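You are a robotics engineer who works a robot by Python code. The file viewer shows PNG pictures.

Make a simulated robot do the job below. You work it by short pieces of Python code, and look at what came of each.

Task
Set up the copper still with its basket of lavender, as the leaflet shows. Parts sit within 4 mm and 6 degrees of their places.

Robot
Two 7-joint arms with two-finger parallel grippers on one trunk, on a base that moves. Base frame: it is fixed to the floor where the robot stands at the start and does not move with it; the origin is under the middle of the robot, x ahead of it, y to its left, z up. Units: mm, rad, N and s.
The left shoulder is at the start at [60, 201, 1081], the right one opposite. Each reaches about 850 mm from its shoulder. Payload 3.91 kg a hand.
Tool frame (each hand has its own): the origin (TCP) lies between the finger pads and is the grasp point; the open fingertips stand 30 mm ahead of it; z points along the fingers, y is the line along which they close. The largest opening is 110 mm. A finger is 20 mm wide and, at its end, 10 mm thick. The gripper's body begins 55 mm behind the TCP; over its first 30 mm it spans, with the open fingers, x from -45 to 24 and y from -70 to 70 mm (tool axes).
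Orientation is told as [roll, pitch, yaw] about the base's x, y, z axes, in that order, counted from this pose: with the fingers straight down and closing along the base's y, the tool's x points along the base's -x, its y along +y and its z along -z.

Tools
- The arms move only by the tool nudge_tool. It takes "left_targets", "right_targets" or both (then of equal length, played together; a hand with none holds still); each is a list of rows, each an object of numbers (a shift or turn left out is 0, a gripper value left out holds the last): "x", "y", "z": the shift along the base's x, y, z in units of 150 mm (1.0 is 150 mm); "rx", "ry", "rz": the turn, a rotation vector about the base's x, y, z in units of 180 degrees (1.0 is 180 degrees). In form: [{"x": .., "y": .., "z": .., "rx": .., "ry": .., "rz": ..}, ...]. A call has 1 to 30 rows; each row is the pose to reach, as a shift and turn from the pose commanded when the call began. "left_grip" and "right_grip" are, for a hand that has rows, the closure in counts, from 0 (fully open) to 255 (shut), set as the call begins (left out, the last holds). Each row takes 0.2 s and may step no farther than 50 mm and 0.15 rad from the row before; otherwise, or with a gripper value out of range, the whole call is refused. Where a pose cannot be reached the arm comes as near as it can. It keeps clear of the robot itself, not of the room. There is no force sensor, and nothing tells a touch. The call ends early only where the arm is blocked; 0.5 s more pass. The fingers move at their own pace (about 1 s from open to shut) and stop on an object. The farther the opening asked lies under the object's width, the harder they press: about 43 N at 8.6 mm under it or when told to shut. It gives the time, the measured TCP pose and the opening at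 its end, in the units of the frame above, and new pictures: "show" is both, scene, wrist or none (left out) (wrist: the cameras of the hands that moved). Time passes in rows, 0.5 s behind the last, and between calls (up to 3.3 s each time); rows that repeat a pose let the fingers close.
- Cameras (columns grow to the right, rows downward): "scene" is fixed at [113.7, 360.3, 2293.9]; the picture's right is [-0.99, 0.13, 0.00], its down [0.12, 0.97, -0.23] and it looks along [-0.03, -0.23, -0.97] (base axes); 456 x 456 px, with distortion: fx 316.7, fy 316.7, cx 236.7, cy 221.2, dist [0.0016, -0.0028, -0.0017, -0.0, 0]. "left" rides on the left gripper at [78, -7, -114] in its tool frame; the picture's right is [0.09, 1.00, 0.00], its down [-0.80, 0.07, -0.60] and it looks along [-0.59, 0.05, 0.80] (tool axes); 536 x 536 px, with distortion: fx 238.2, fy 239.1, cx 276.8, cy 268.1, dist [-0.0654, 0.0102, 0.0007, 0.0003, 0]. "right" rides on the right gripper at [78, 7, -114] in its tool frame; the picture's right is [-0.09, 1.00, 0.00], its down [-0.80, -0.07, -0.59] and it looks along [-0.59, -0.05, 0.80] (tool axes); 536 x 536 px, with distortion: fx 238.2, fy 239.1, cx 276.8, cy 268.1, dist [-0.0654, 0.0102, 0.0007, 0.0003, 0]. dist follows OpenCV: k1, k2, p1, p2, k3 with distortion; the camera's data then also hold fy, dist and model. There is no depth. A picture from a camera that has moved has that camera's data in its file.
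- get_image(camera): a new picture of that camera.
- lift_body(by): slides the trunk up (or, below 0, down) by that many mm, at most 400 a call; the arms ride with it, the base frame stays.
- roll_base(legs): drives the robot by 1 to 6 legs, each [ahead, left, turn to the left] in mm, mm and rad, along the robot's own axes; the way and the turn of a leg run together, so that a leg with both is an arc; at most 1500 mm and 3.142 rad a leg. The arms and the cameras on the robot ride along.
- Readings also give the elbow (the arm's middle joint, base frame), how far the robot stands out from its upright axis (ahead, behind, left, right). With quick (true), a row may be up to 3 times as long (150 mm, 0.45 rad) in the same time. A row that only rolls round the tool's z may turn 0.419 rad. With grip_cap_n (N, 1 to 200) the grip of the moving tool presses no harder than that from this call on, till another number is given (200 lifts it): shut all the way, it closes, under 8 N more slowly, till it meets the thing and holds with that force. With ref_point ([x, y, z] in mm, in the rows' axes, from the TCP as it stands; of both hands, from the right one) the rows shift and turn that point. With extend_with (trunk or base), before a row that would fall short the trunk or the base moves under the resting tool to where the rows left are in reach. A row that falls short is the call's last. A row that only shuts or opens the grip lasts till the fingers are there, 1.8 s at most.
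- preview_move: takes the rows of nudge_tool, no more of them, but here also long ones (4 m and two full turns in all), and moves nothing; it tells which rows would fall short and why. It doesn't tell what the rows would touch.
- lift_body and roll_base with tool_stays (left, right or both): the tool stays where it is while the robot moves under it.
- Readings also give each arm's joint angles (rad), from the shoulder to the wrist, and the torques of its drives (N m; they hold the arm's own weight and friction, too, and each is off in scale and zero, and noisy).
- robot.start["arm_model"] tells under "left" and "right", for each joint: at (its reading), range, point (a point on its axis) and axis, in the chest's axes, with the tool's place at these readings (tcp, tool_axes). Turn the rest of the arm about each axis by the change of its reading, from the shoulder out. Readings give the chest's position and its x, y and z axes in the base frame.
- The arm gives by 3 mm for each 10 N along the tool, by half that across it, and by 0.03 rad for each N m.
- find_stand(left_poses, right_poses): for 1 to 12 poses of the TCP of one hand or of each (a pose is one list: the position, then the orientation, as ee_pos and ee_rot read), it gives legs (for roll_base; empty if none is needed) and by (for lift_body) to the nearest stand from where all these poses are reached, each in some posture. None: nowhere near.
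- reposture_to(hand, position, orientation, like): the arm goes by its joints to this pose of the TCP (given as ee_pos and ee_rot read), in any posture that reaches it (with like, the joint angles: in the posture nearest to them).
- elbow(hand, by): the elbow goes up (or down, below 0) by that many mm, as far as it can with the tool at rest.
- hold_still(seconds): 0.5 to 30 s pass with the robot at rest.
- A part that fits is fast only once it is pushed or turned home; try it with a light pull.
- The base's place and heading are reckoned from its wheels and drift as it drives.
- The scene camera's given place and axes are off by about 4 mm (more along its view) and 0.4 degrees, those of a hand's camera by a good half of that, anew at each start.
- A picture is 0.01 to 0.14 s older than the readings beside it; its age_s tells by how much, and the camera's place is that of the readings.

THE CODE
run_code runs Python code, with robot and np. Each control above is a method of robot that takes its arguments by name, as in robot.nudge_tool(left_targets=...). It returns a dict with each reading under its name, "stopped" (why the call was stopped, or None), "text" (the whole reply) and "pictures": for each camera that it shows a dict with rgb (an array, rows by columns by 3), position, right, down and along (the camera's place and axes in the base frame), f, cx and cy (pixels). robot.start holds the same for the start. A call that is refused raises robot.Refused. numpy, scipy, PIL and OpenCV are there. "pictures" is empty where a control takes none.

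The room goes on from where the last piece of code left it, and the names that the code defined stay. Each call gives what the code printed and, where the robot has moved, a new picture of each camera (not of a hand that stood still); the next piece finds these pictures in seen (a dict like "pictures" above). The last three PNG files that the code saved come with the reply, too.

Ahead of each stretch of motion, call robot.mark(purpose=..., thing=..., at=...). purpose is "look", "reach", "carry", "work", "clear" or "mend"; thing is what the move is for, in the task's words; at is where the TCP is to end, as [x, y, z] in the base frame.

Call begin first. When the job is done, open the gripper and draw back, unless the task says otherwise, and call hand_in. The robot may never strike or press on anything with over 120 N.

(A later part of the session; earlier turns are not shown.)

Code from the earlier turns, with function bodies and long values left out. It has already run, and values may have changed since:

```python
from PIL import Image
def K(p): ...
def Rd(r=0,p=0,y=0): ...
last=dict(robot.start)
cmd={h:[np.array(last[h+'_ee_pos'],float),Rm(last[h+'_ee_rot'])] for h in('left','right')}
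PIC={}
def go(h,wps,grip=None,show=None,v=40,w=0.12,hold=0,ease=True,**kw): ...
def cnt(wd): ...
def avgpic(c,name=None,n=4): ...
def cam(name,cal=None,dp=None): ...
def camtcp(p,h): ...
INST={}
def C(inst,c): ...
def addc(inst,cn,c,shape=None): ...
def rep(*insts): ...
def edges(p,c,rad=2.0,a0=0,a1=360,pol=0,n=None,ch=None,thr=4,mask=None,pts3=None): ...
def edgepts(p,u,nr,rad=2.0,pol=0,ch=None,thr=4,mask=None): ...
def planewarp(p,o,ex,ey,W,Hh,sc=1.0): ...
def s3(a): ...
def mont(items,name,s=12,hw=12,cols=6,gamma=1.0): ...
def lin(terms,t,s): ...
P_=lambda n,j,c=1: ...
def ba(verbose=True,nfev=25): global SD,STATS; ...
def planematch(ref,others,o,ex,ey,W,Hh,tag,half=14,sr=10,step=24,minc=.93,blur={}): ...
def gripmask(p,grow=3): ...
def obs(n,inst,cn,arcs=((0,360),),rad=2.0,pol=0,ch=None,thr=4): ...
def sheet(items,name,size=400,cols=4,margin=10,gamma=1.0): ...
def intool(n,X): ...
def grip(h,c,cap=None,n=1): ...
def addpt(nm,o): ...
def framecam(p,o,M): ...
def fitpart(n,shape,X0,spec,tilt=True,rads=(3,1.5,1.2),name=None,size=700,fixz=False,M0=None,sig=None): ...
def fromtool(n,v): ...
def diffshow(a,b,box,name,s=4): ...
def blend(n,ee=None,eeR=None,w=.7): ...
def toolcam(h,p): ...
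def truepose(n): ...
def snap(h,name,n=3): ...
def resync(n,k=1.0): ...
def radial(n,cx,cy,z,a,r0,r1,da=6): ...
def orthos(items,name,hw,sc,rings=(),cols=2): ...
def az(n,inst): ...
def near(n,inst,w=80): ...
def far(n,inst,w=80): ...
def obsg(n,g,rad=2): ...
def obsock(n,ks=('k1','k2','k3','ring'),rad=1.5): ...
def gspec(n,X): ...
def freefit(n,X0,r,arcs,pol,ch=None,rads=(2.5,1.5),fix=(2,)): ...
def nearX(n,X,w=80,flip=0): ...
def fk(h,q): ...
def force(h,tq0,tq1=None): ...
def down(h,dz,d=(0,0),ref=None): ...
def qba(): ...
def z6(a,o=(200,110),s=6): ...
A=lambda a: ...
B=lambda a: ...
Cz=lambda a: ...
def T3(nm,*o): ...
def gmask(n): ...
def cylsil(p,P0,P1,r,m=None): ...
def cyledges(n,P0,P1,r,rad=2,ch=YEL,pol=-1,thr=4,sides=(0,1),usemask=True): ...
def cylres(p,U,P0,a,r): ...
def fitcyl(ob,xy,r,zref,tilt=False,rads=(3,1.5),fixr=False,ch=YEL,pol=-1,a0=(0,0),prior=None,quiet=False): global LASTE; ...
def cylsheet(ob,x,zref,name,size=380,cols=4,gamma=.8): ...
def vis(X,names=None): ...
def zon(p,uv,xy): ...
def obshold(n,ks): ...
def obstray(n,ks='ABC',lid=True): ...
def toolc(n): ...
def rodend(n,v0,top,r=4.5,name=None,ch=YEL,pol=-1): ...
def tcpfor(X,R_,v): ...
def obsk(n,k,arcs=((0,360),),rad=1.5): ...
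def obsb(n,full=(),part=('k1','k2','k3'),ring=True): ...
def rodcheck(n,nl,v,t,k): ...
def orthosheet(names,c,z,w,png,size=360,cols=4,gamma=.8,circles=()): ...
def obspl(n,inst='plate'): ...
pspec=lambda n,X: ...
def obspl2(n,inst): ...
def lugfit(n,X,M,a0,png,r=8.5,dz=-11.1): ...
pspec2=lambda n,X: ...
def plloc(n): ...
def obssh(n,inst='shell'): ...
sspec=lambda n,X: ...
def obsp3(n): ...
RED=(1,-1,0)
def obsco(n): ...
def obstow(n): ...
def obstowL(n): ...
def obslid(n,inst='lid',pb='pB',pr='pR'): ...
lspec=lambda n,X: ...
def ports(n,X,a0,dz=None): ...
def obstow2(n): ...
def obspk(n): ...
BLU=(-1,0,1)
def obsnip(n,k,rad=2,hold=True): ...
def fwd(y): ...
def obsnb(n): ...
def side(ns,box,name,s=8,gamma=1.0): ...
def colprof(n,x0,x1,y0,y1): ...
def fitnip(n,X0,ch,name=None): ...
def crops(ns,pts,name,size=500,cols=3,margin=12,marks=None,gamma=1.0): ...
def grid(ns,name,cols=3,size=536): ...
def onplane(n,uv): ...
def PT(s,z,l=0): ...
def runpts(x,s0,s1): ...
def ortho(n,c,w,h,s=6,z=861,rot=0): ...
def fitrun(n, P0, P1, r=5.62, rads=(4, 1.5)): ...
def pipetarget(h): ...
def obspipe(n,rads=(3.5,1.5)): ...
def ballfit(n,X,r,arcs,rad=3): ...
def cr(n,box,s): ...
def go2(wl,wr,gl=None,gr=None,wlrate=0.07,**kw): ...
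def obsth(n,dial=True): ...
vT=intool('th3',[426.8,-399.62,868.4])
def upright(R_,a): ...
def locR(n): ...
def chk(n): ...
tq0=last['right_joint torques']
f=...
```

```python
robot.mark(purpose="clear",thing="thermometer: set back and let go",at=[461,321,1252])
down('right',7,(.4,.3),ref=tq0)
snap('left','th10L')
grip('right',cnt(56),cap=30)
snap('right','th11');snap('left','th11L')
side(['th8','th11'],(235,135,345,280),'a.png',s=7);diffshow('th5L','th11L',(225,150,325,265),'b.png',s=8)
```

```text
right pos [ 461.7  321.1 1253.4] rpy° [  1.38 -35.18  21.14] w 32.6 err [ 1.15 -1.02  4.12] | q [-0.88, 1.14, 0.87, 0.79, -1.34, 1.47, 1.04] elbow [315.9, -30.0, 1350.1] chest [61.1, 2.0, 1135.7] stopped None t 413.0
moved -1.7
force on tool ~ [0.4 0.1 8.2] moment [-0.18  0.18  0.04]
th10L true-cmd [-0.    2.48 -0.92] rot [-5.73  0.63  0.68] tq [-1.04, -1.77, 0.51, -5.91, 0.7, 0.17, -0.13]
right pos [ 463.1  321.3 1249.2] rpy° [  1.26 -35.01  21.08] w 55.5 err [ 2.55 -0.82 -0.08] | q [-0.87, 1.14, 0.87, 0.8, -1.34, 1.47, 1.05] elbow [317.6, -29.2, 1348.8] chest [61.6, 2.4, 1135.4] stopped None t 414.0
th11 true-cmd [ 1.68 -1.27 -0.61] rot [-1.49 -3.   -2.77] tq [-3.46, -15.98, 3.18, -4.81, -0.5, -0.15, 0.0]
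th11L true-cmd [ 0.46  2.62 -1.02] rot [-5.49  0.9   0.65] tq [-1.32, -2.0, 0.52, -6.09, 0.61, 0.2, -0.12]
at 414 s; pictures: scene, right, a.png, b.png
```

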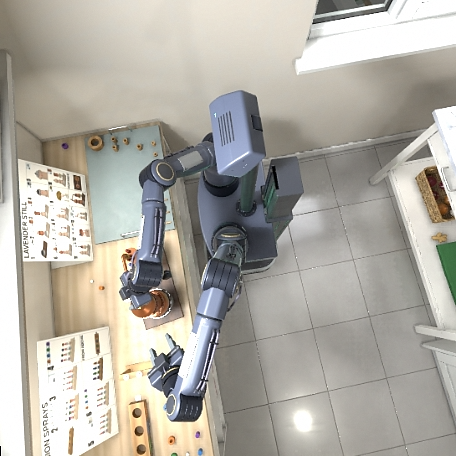

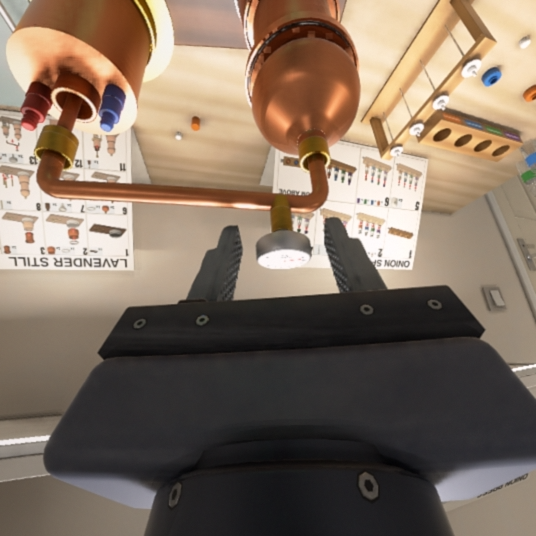

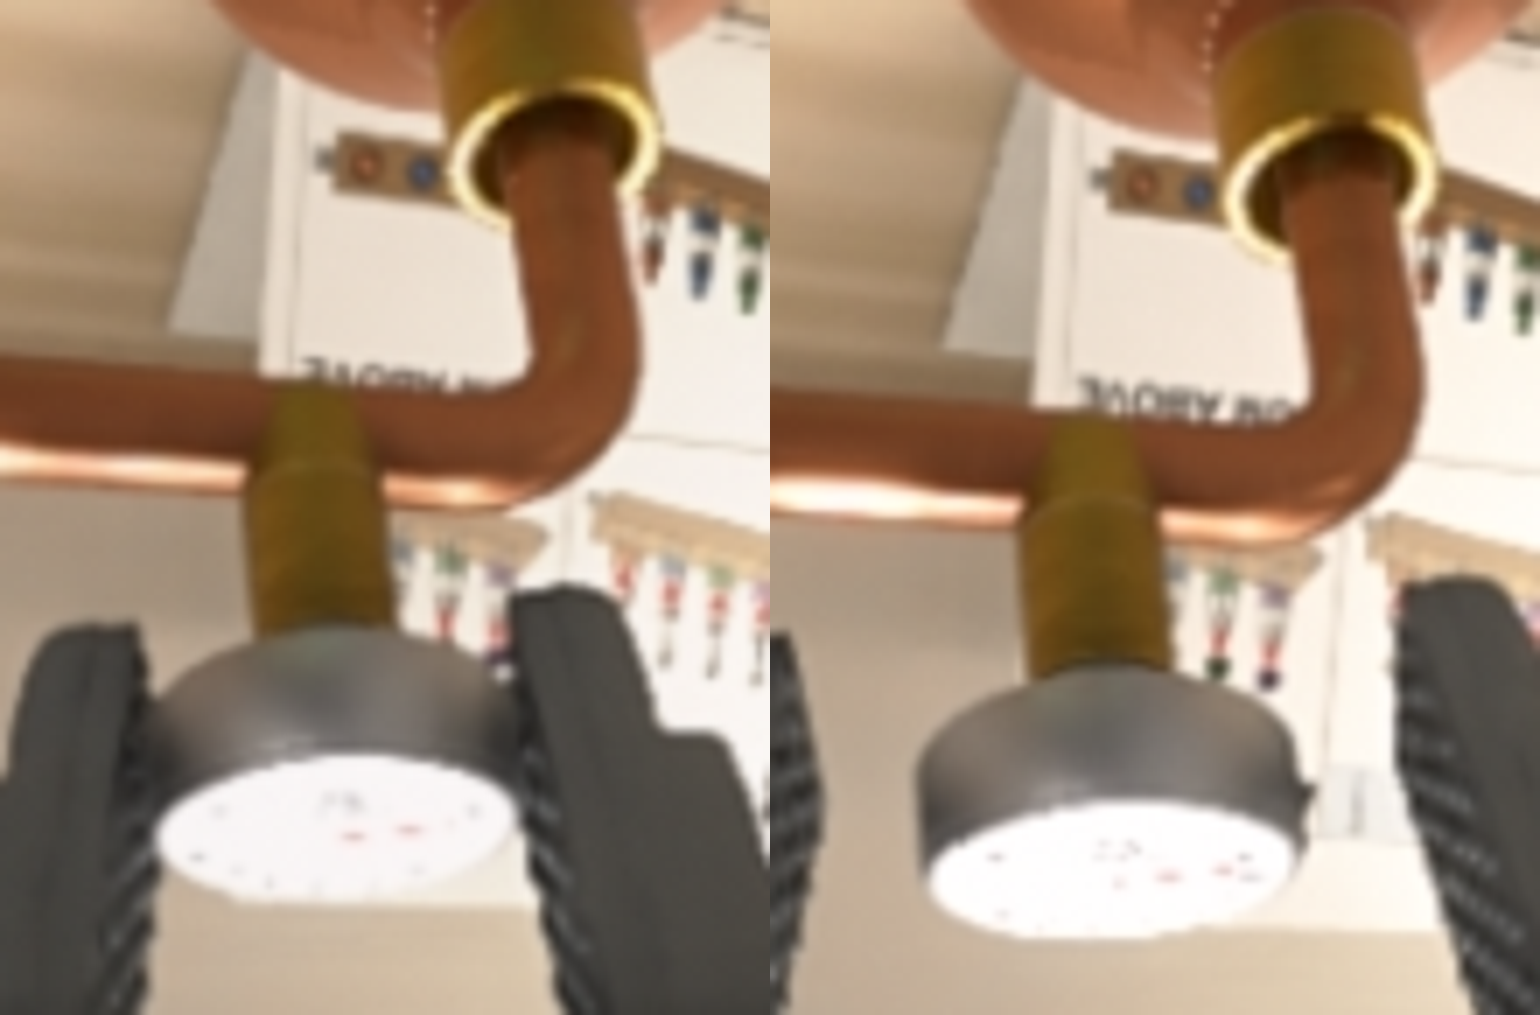

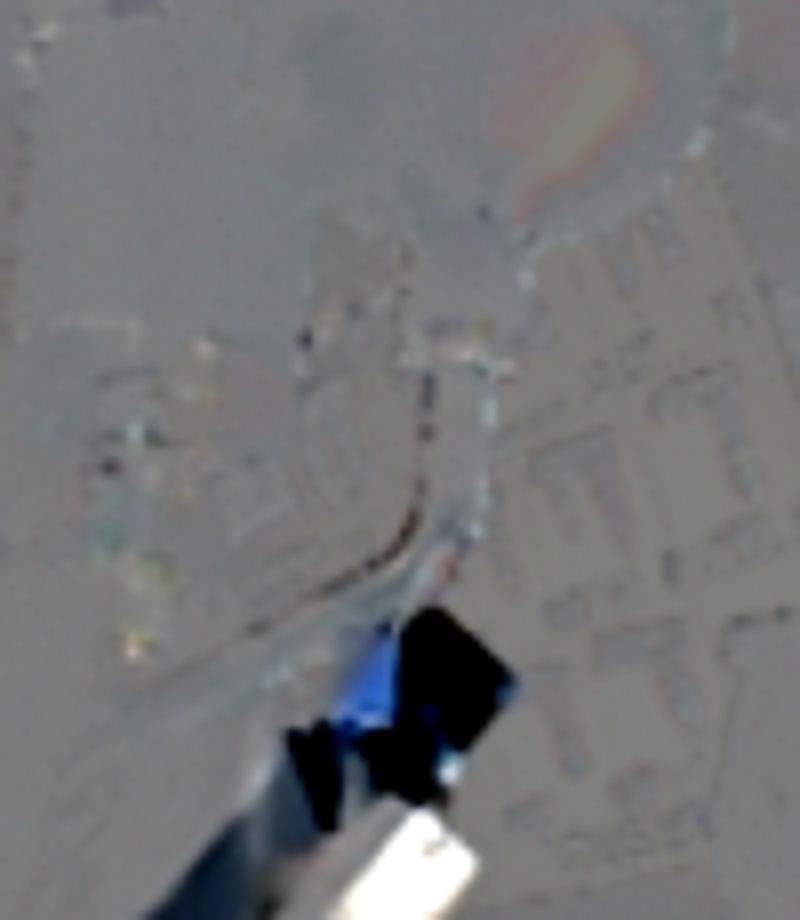

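```python
Re=Rd(0,-35,25)
robot.mark(purpose="clear",thing="copper still",at=[340,130,1230])
p0=cmd['right'][0].copy()
go('right',[(p0+[-42,-17,28],None,20),((370,220,1270),None,38),((340,130,1230),Re,38)],grip=cnt(80))
snap('right','fin');snap('left','finL');avgpic('scene','finS')
Image.fromarray(PIC['fin']['rgb'][:310][::-1,::-1]).resize((1608,930),Image.LANCZOS).save('a.png')
Image.fromarray(PIC['finL']['rgb'][:300,170:400][::-1,::-1]).resize((920,1200),Image.LANCZOS).save('b.png')
```

```text
right pos [ 343.   130.5 1228.6] rpy° [ -0.06 -35.07  24.92] w 79.6 err [ 3.   0.5 -1.4] | q [-0.43, 0.57, 1.12, 1.82, -1.12, 1.33, 1.41] elbow [287.2, -225.8, 1428.5] chest [60.5, 1.9, 1136.2] stopped None t 416.4
fin true-cmd [ 2.32 -0.06 -1.97] rot [-0.31 -1.53 -1.99] tq [-2.48, -7.38, 3.12, -6.25, -0.46, 0.12, -0.03]
finL true-cmd [ 0.23  2.32 -1.32] rot [-5.07  2.72  1.87] tq [-1.62, -3.32, 0.43, -6.15, 0.52, 0.15, -0.06]
at 416 s; pictures: scene, right, a.png, b.png
```

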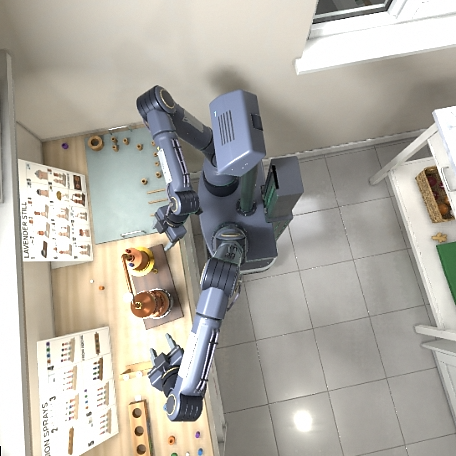

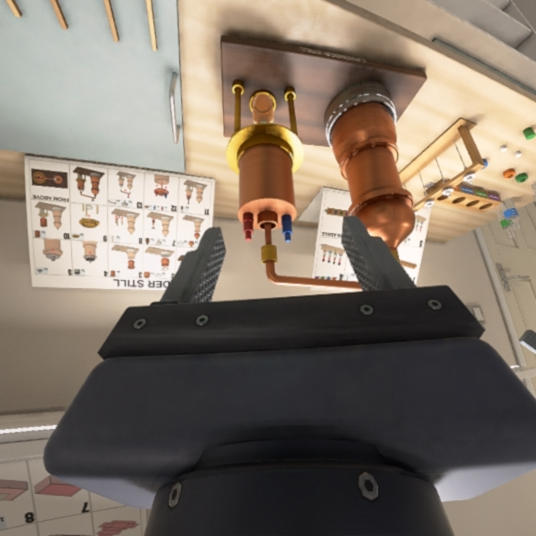

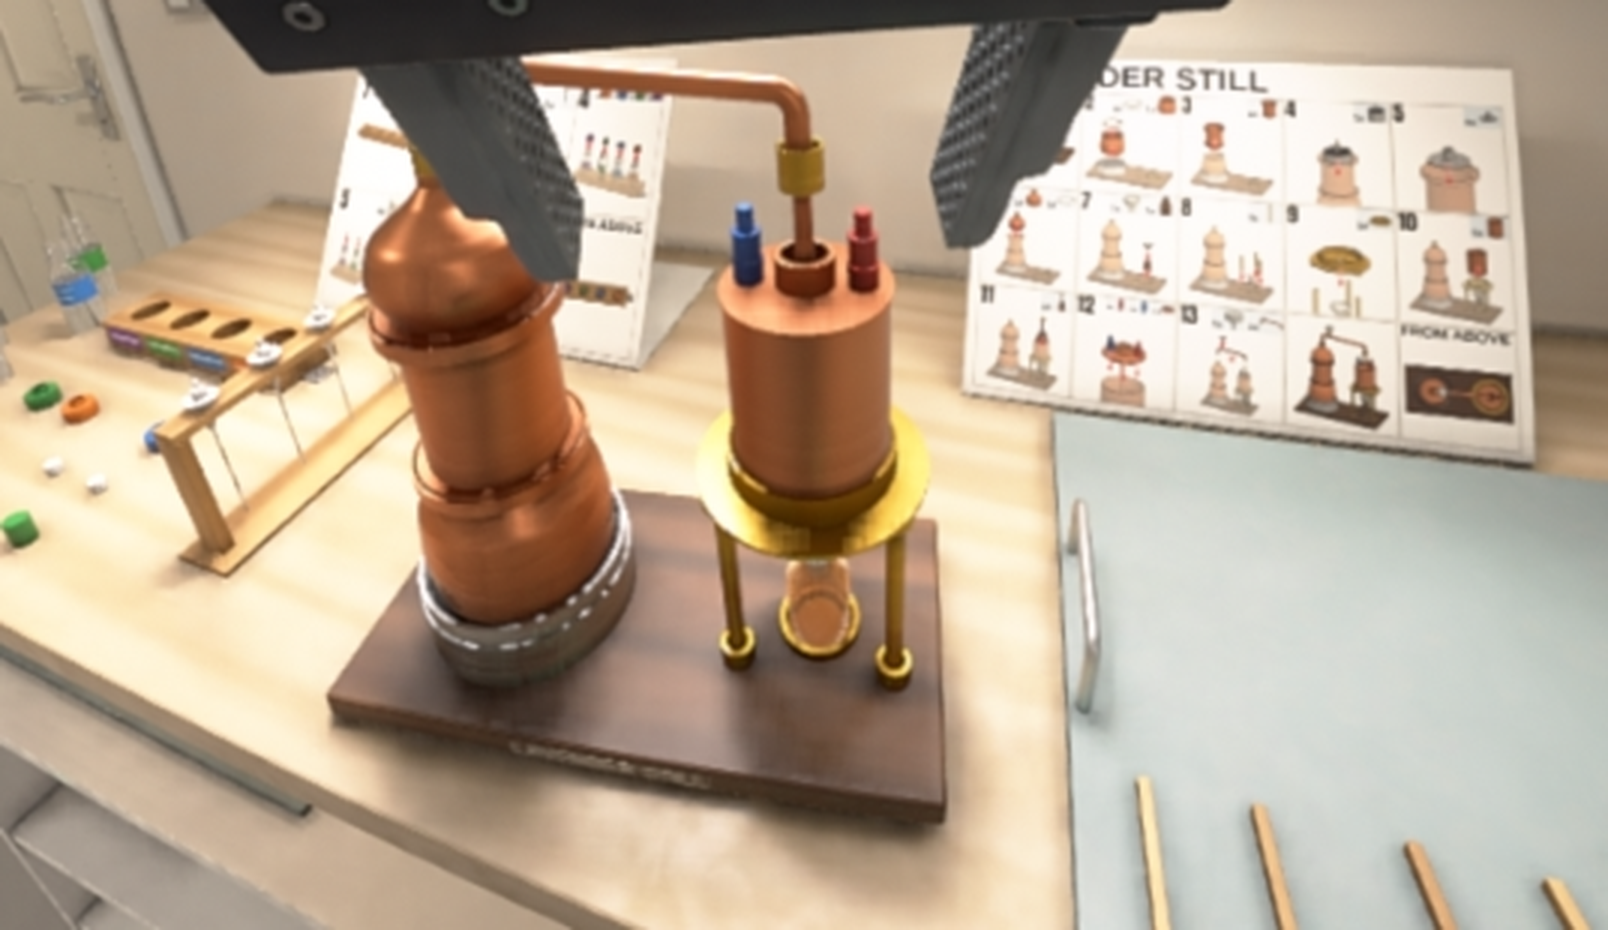

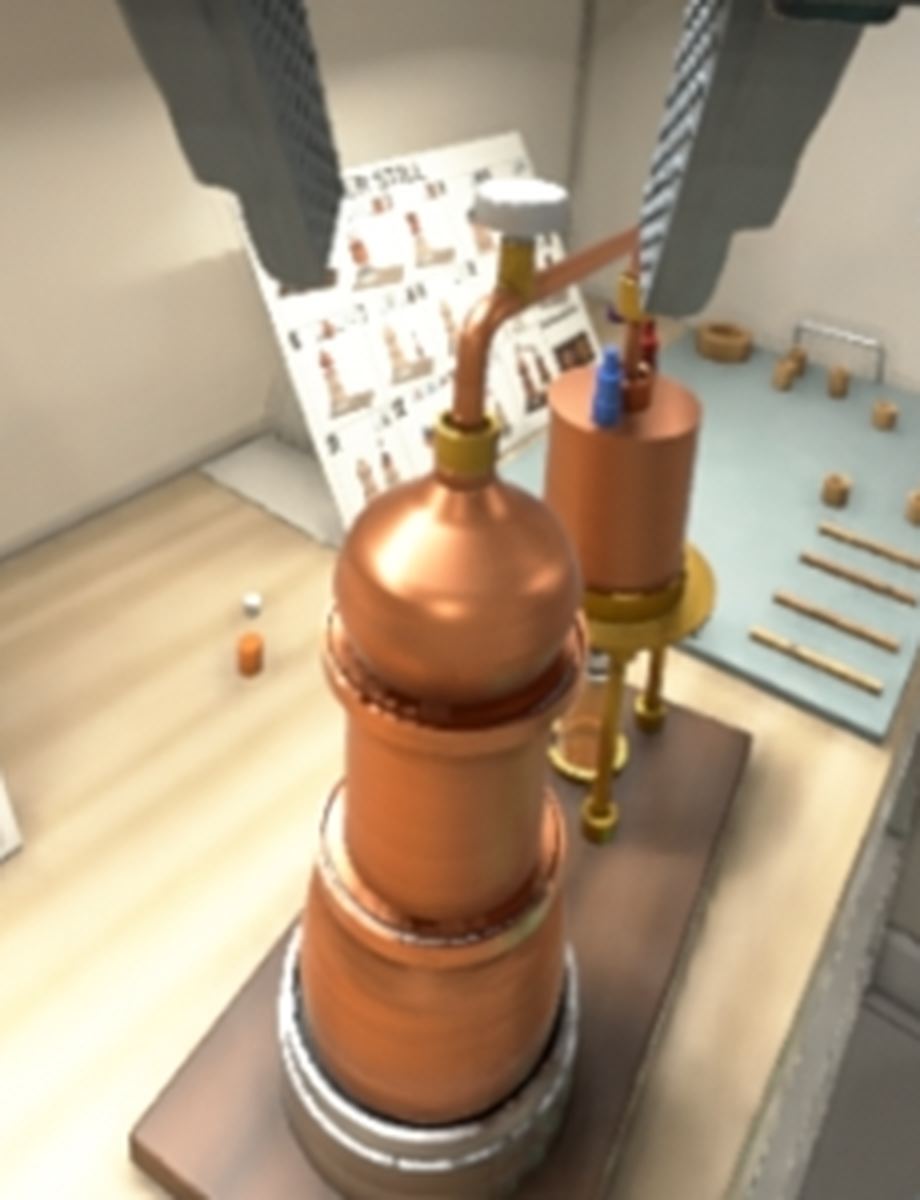

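```python
n='fin'
for rad in(3,1.5):
    for k in('k1','k2','k3'):
        if np.linalg.norm(INST[k][1][:2]-cam(n)['position'][:2])<310: obsk(n,k,near(n,k,110))
    a=az(n,'plate3');obs(n,'plate3','out',arcs=((a-100,a+100),),pol=0,rad=2)
    obs(n,'colH','top',arcs=near(n,'colH',50),pol=-1,rad=2)
    qba()
X,M=fitpart('fin','lid',[498,178,1100.8],{'out':(0,near('fin','lid3',180),None)},tilt=False,fixz=True)
nb=fitcyl([('fin',1103,1124),('finL',1103,1124),('th11',1103,1124),('th1L',1103,1124)],(493,204.5),6.6,1112,ch=BLU)
nr_=fitcyl([('fin',1103,1124),('th11',1103,1124),('nr8L',1103,1124),('pp12L',1103,1124)],(503.5,151.5),6.6,1112,ch=RED,prior=.2)
print('nipple azimuth',np.degrees(np.arctan2(nb[1]-nr_[1],nb[0]-nr_[0])),'mid',(nb[:2]+nr_[:2])/2,'span',np.linalg.norm(nb[:2]-nr_[:2]))
sk=fitcyl([('fin',1153,1168),('th11',1153,1168),('pp12L',1153,1168)],(496.4,178),9.8,1170)
sp=fitcyl([('th11',1157,1168),('finL',1157,1168),('pp12L',1157,1168)],(463,354.6),10.8,1170)
print('hob',INST['hob'][1],'ring',INST['ring'][1],'shell',INST['shell2'][1],'plate',INST['plate3'][1])
print('axis azimuth',np.degrees(np.arctan2(*(INST['hob'][1]-INST['ring'][1])[1::-1])))
Xf,Mf=fitpart('th11','th',[469.5,325,1246.8],{'face':(-1,near('th11','tw2',100),None)},tilt=False,fixz=True)
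A0=robot.start['pictures']['scene']['rgb'];A1=PIC['finS']['rgb']
Image.fromarray(np.hstack([A0[110:456,0:240],A1[110:456,0:240]])).resize((1680,1211),Image.BICUBIC).save('a.png')
side(['fin'],(225,80,310,250),'b.png',s=6)
```

```text
few edges fin colH top
few edges fin colH top
fin lid world [ 498.09  178.07 1100.8 ] tool [-59.13 -21.54 196.9 ] axis [  -0.    0. 1000.] med 0.09 {'out': 36}
cyl xy [492.9  204.28] tilt/100 [ 0. -0.] r 6.66 sd [0.18 0.12 0.   0.   0.24] n [10, 10, 14, 10] med 0.15
cyl xy [503.24 151.27] tilt/100 [-0. -0.] r 6.58 sd [0.29 0.23 0.   0.   0.35] n [5, 11, 9, 9] med 0.19
nipple azimuth 101.03915649395985 mid [498.07 177.77] span 54.00572149091487
cyl xy [496.78 177.19] tilt/100 [-0.  0.] r 9.75 sd [0.19 0.11 0.   0.   0.26] n [10, 14, 10] med 0.11
cyl xy [463.86 353.46] tilt/100 [-0.  0.] r 10.91 sd [0.18 0.13 0.   0.   0.22] n [8, 10, 6] med 0.13
hob [462.57 354.73 913.37] ring [497.99 178.24 877.63] shell [ 496.55  178.44 1097.72] plate [497.22 178.49 996.95]
axis azimuth 101.3475499271263
th11 th world [ 468.51  323.45 1246.8 ] tool [-4.5   0.05  5.43] axis [   0.   -0. 1000.] med 0.15 {'face': 20}
at 416 s; pictures: a.png, b.png
```

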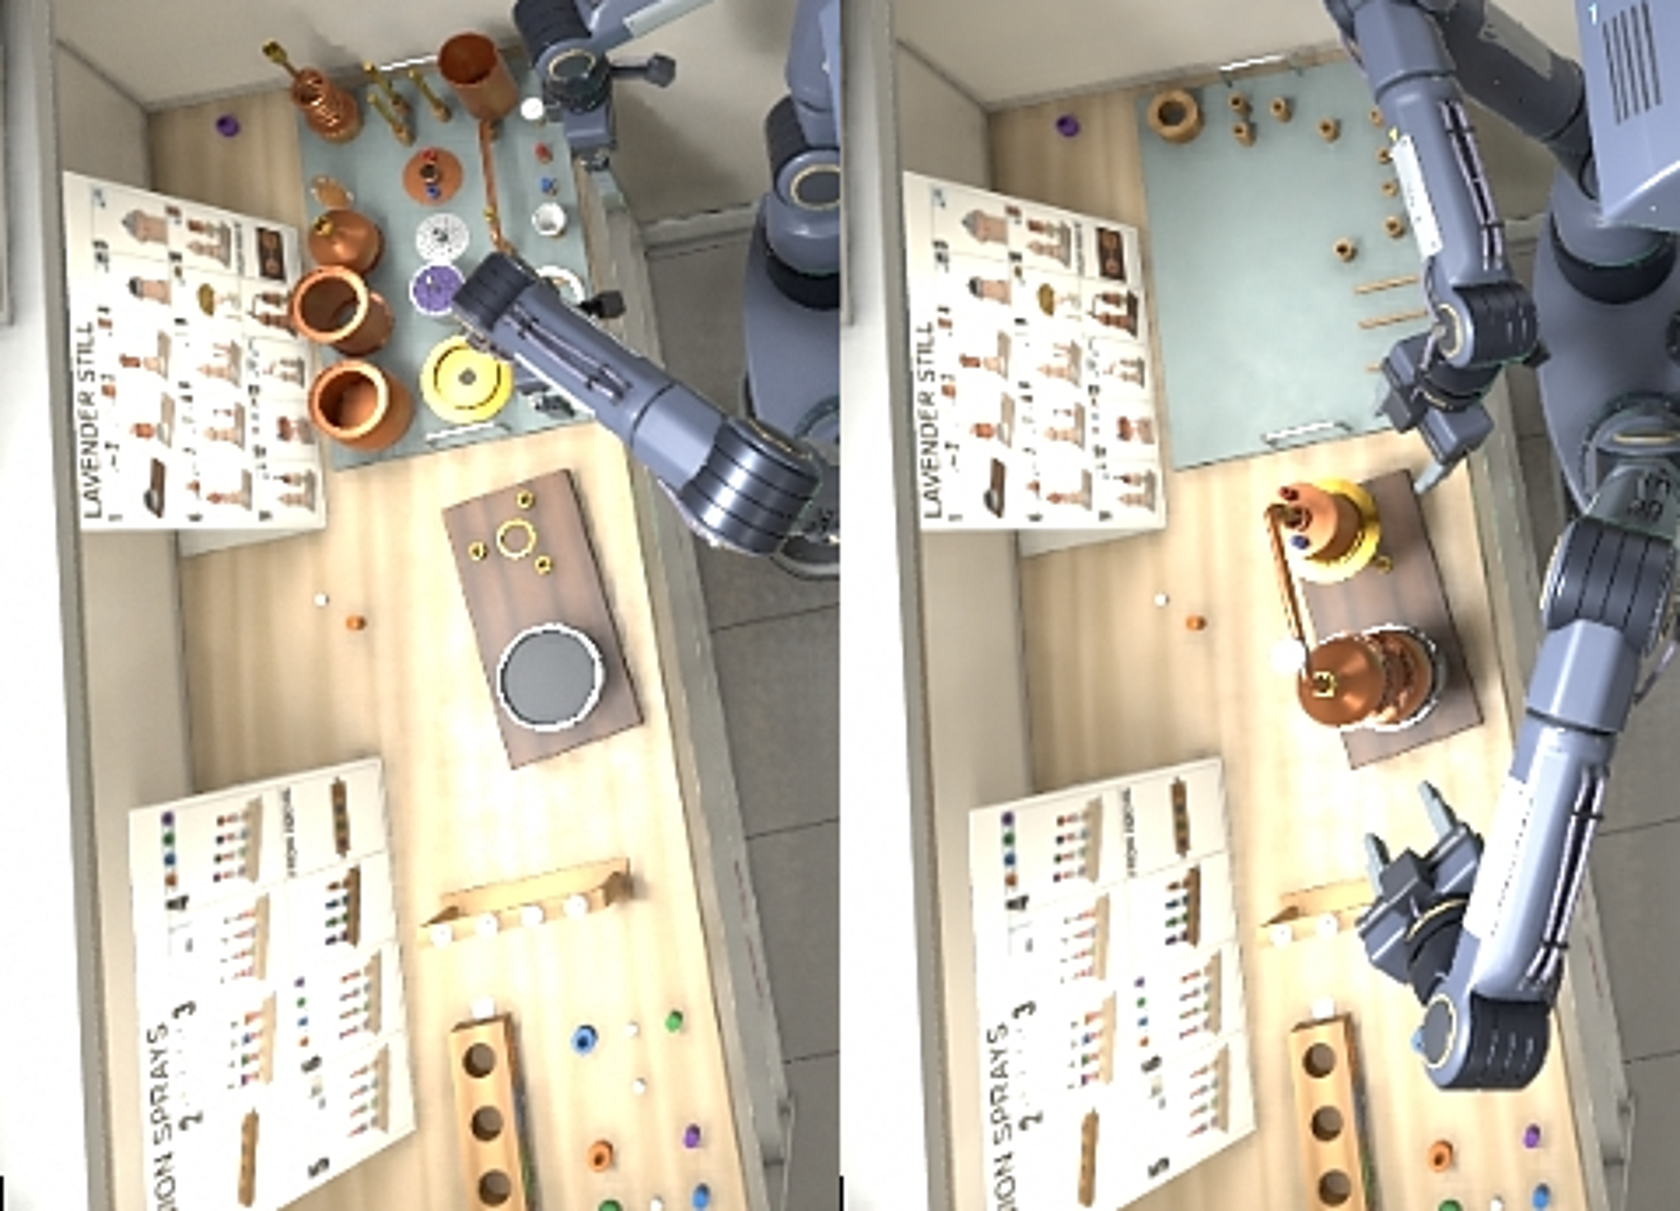

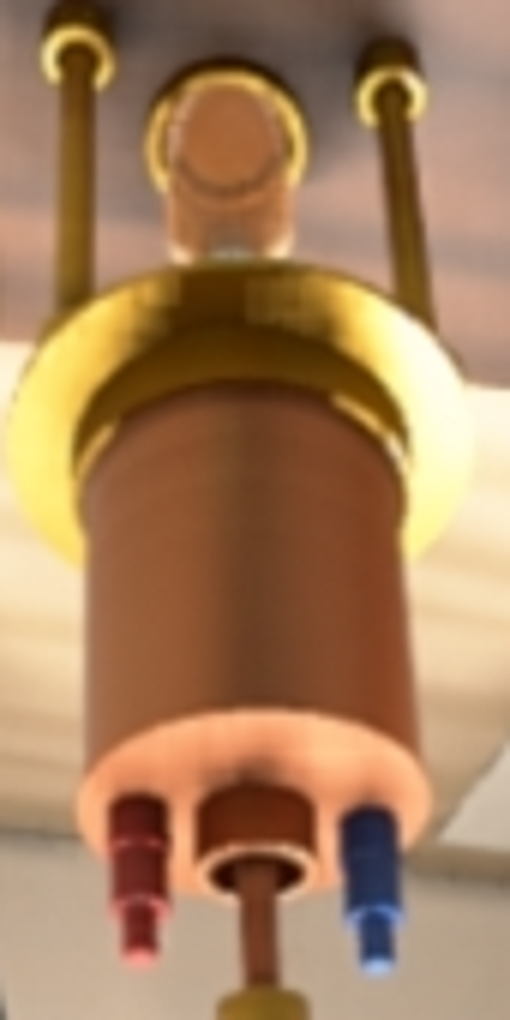

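Request:
hand_in()

```text
Handed in.
```

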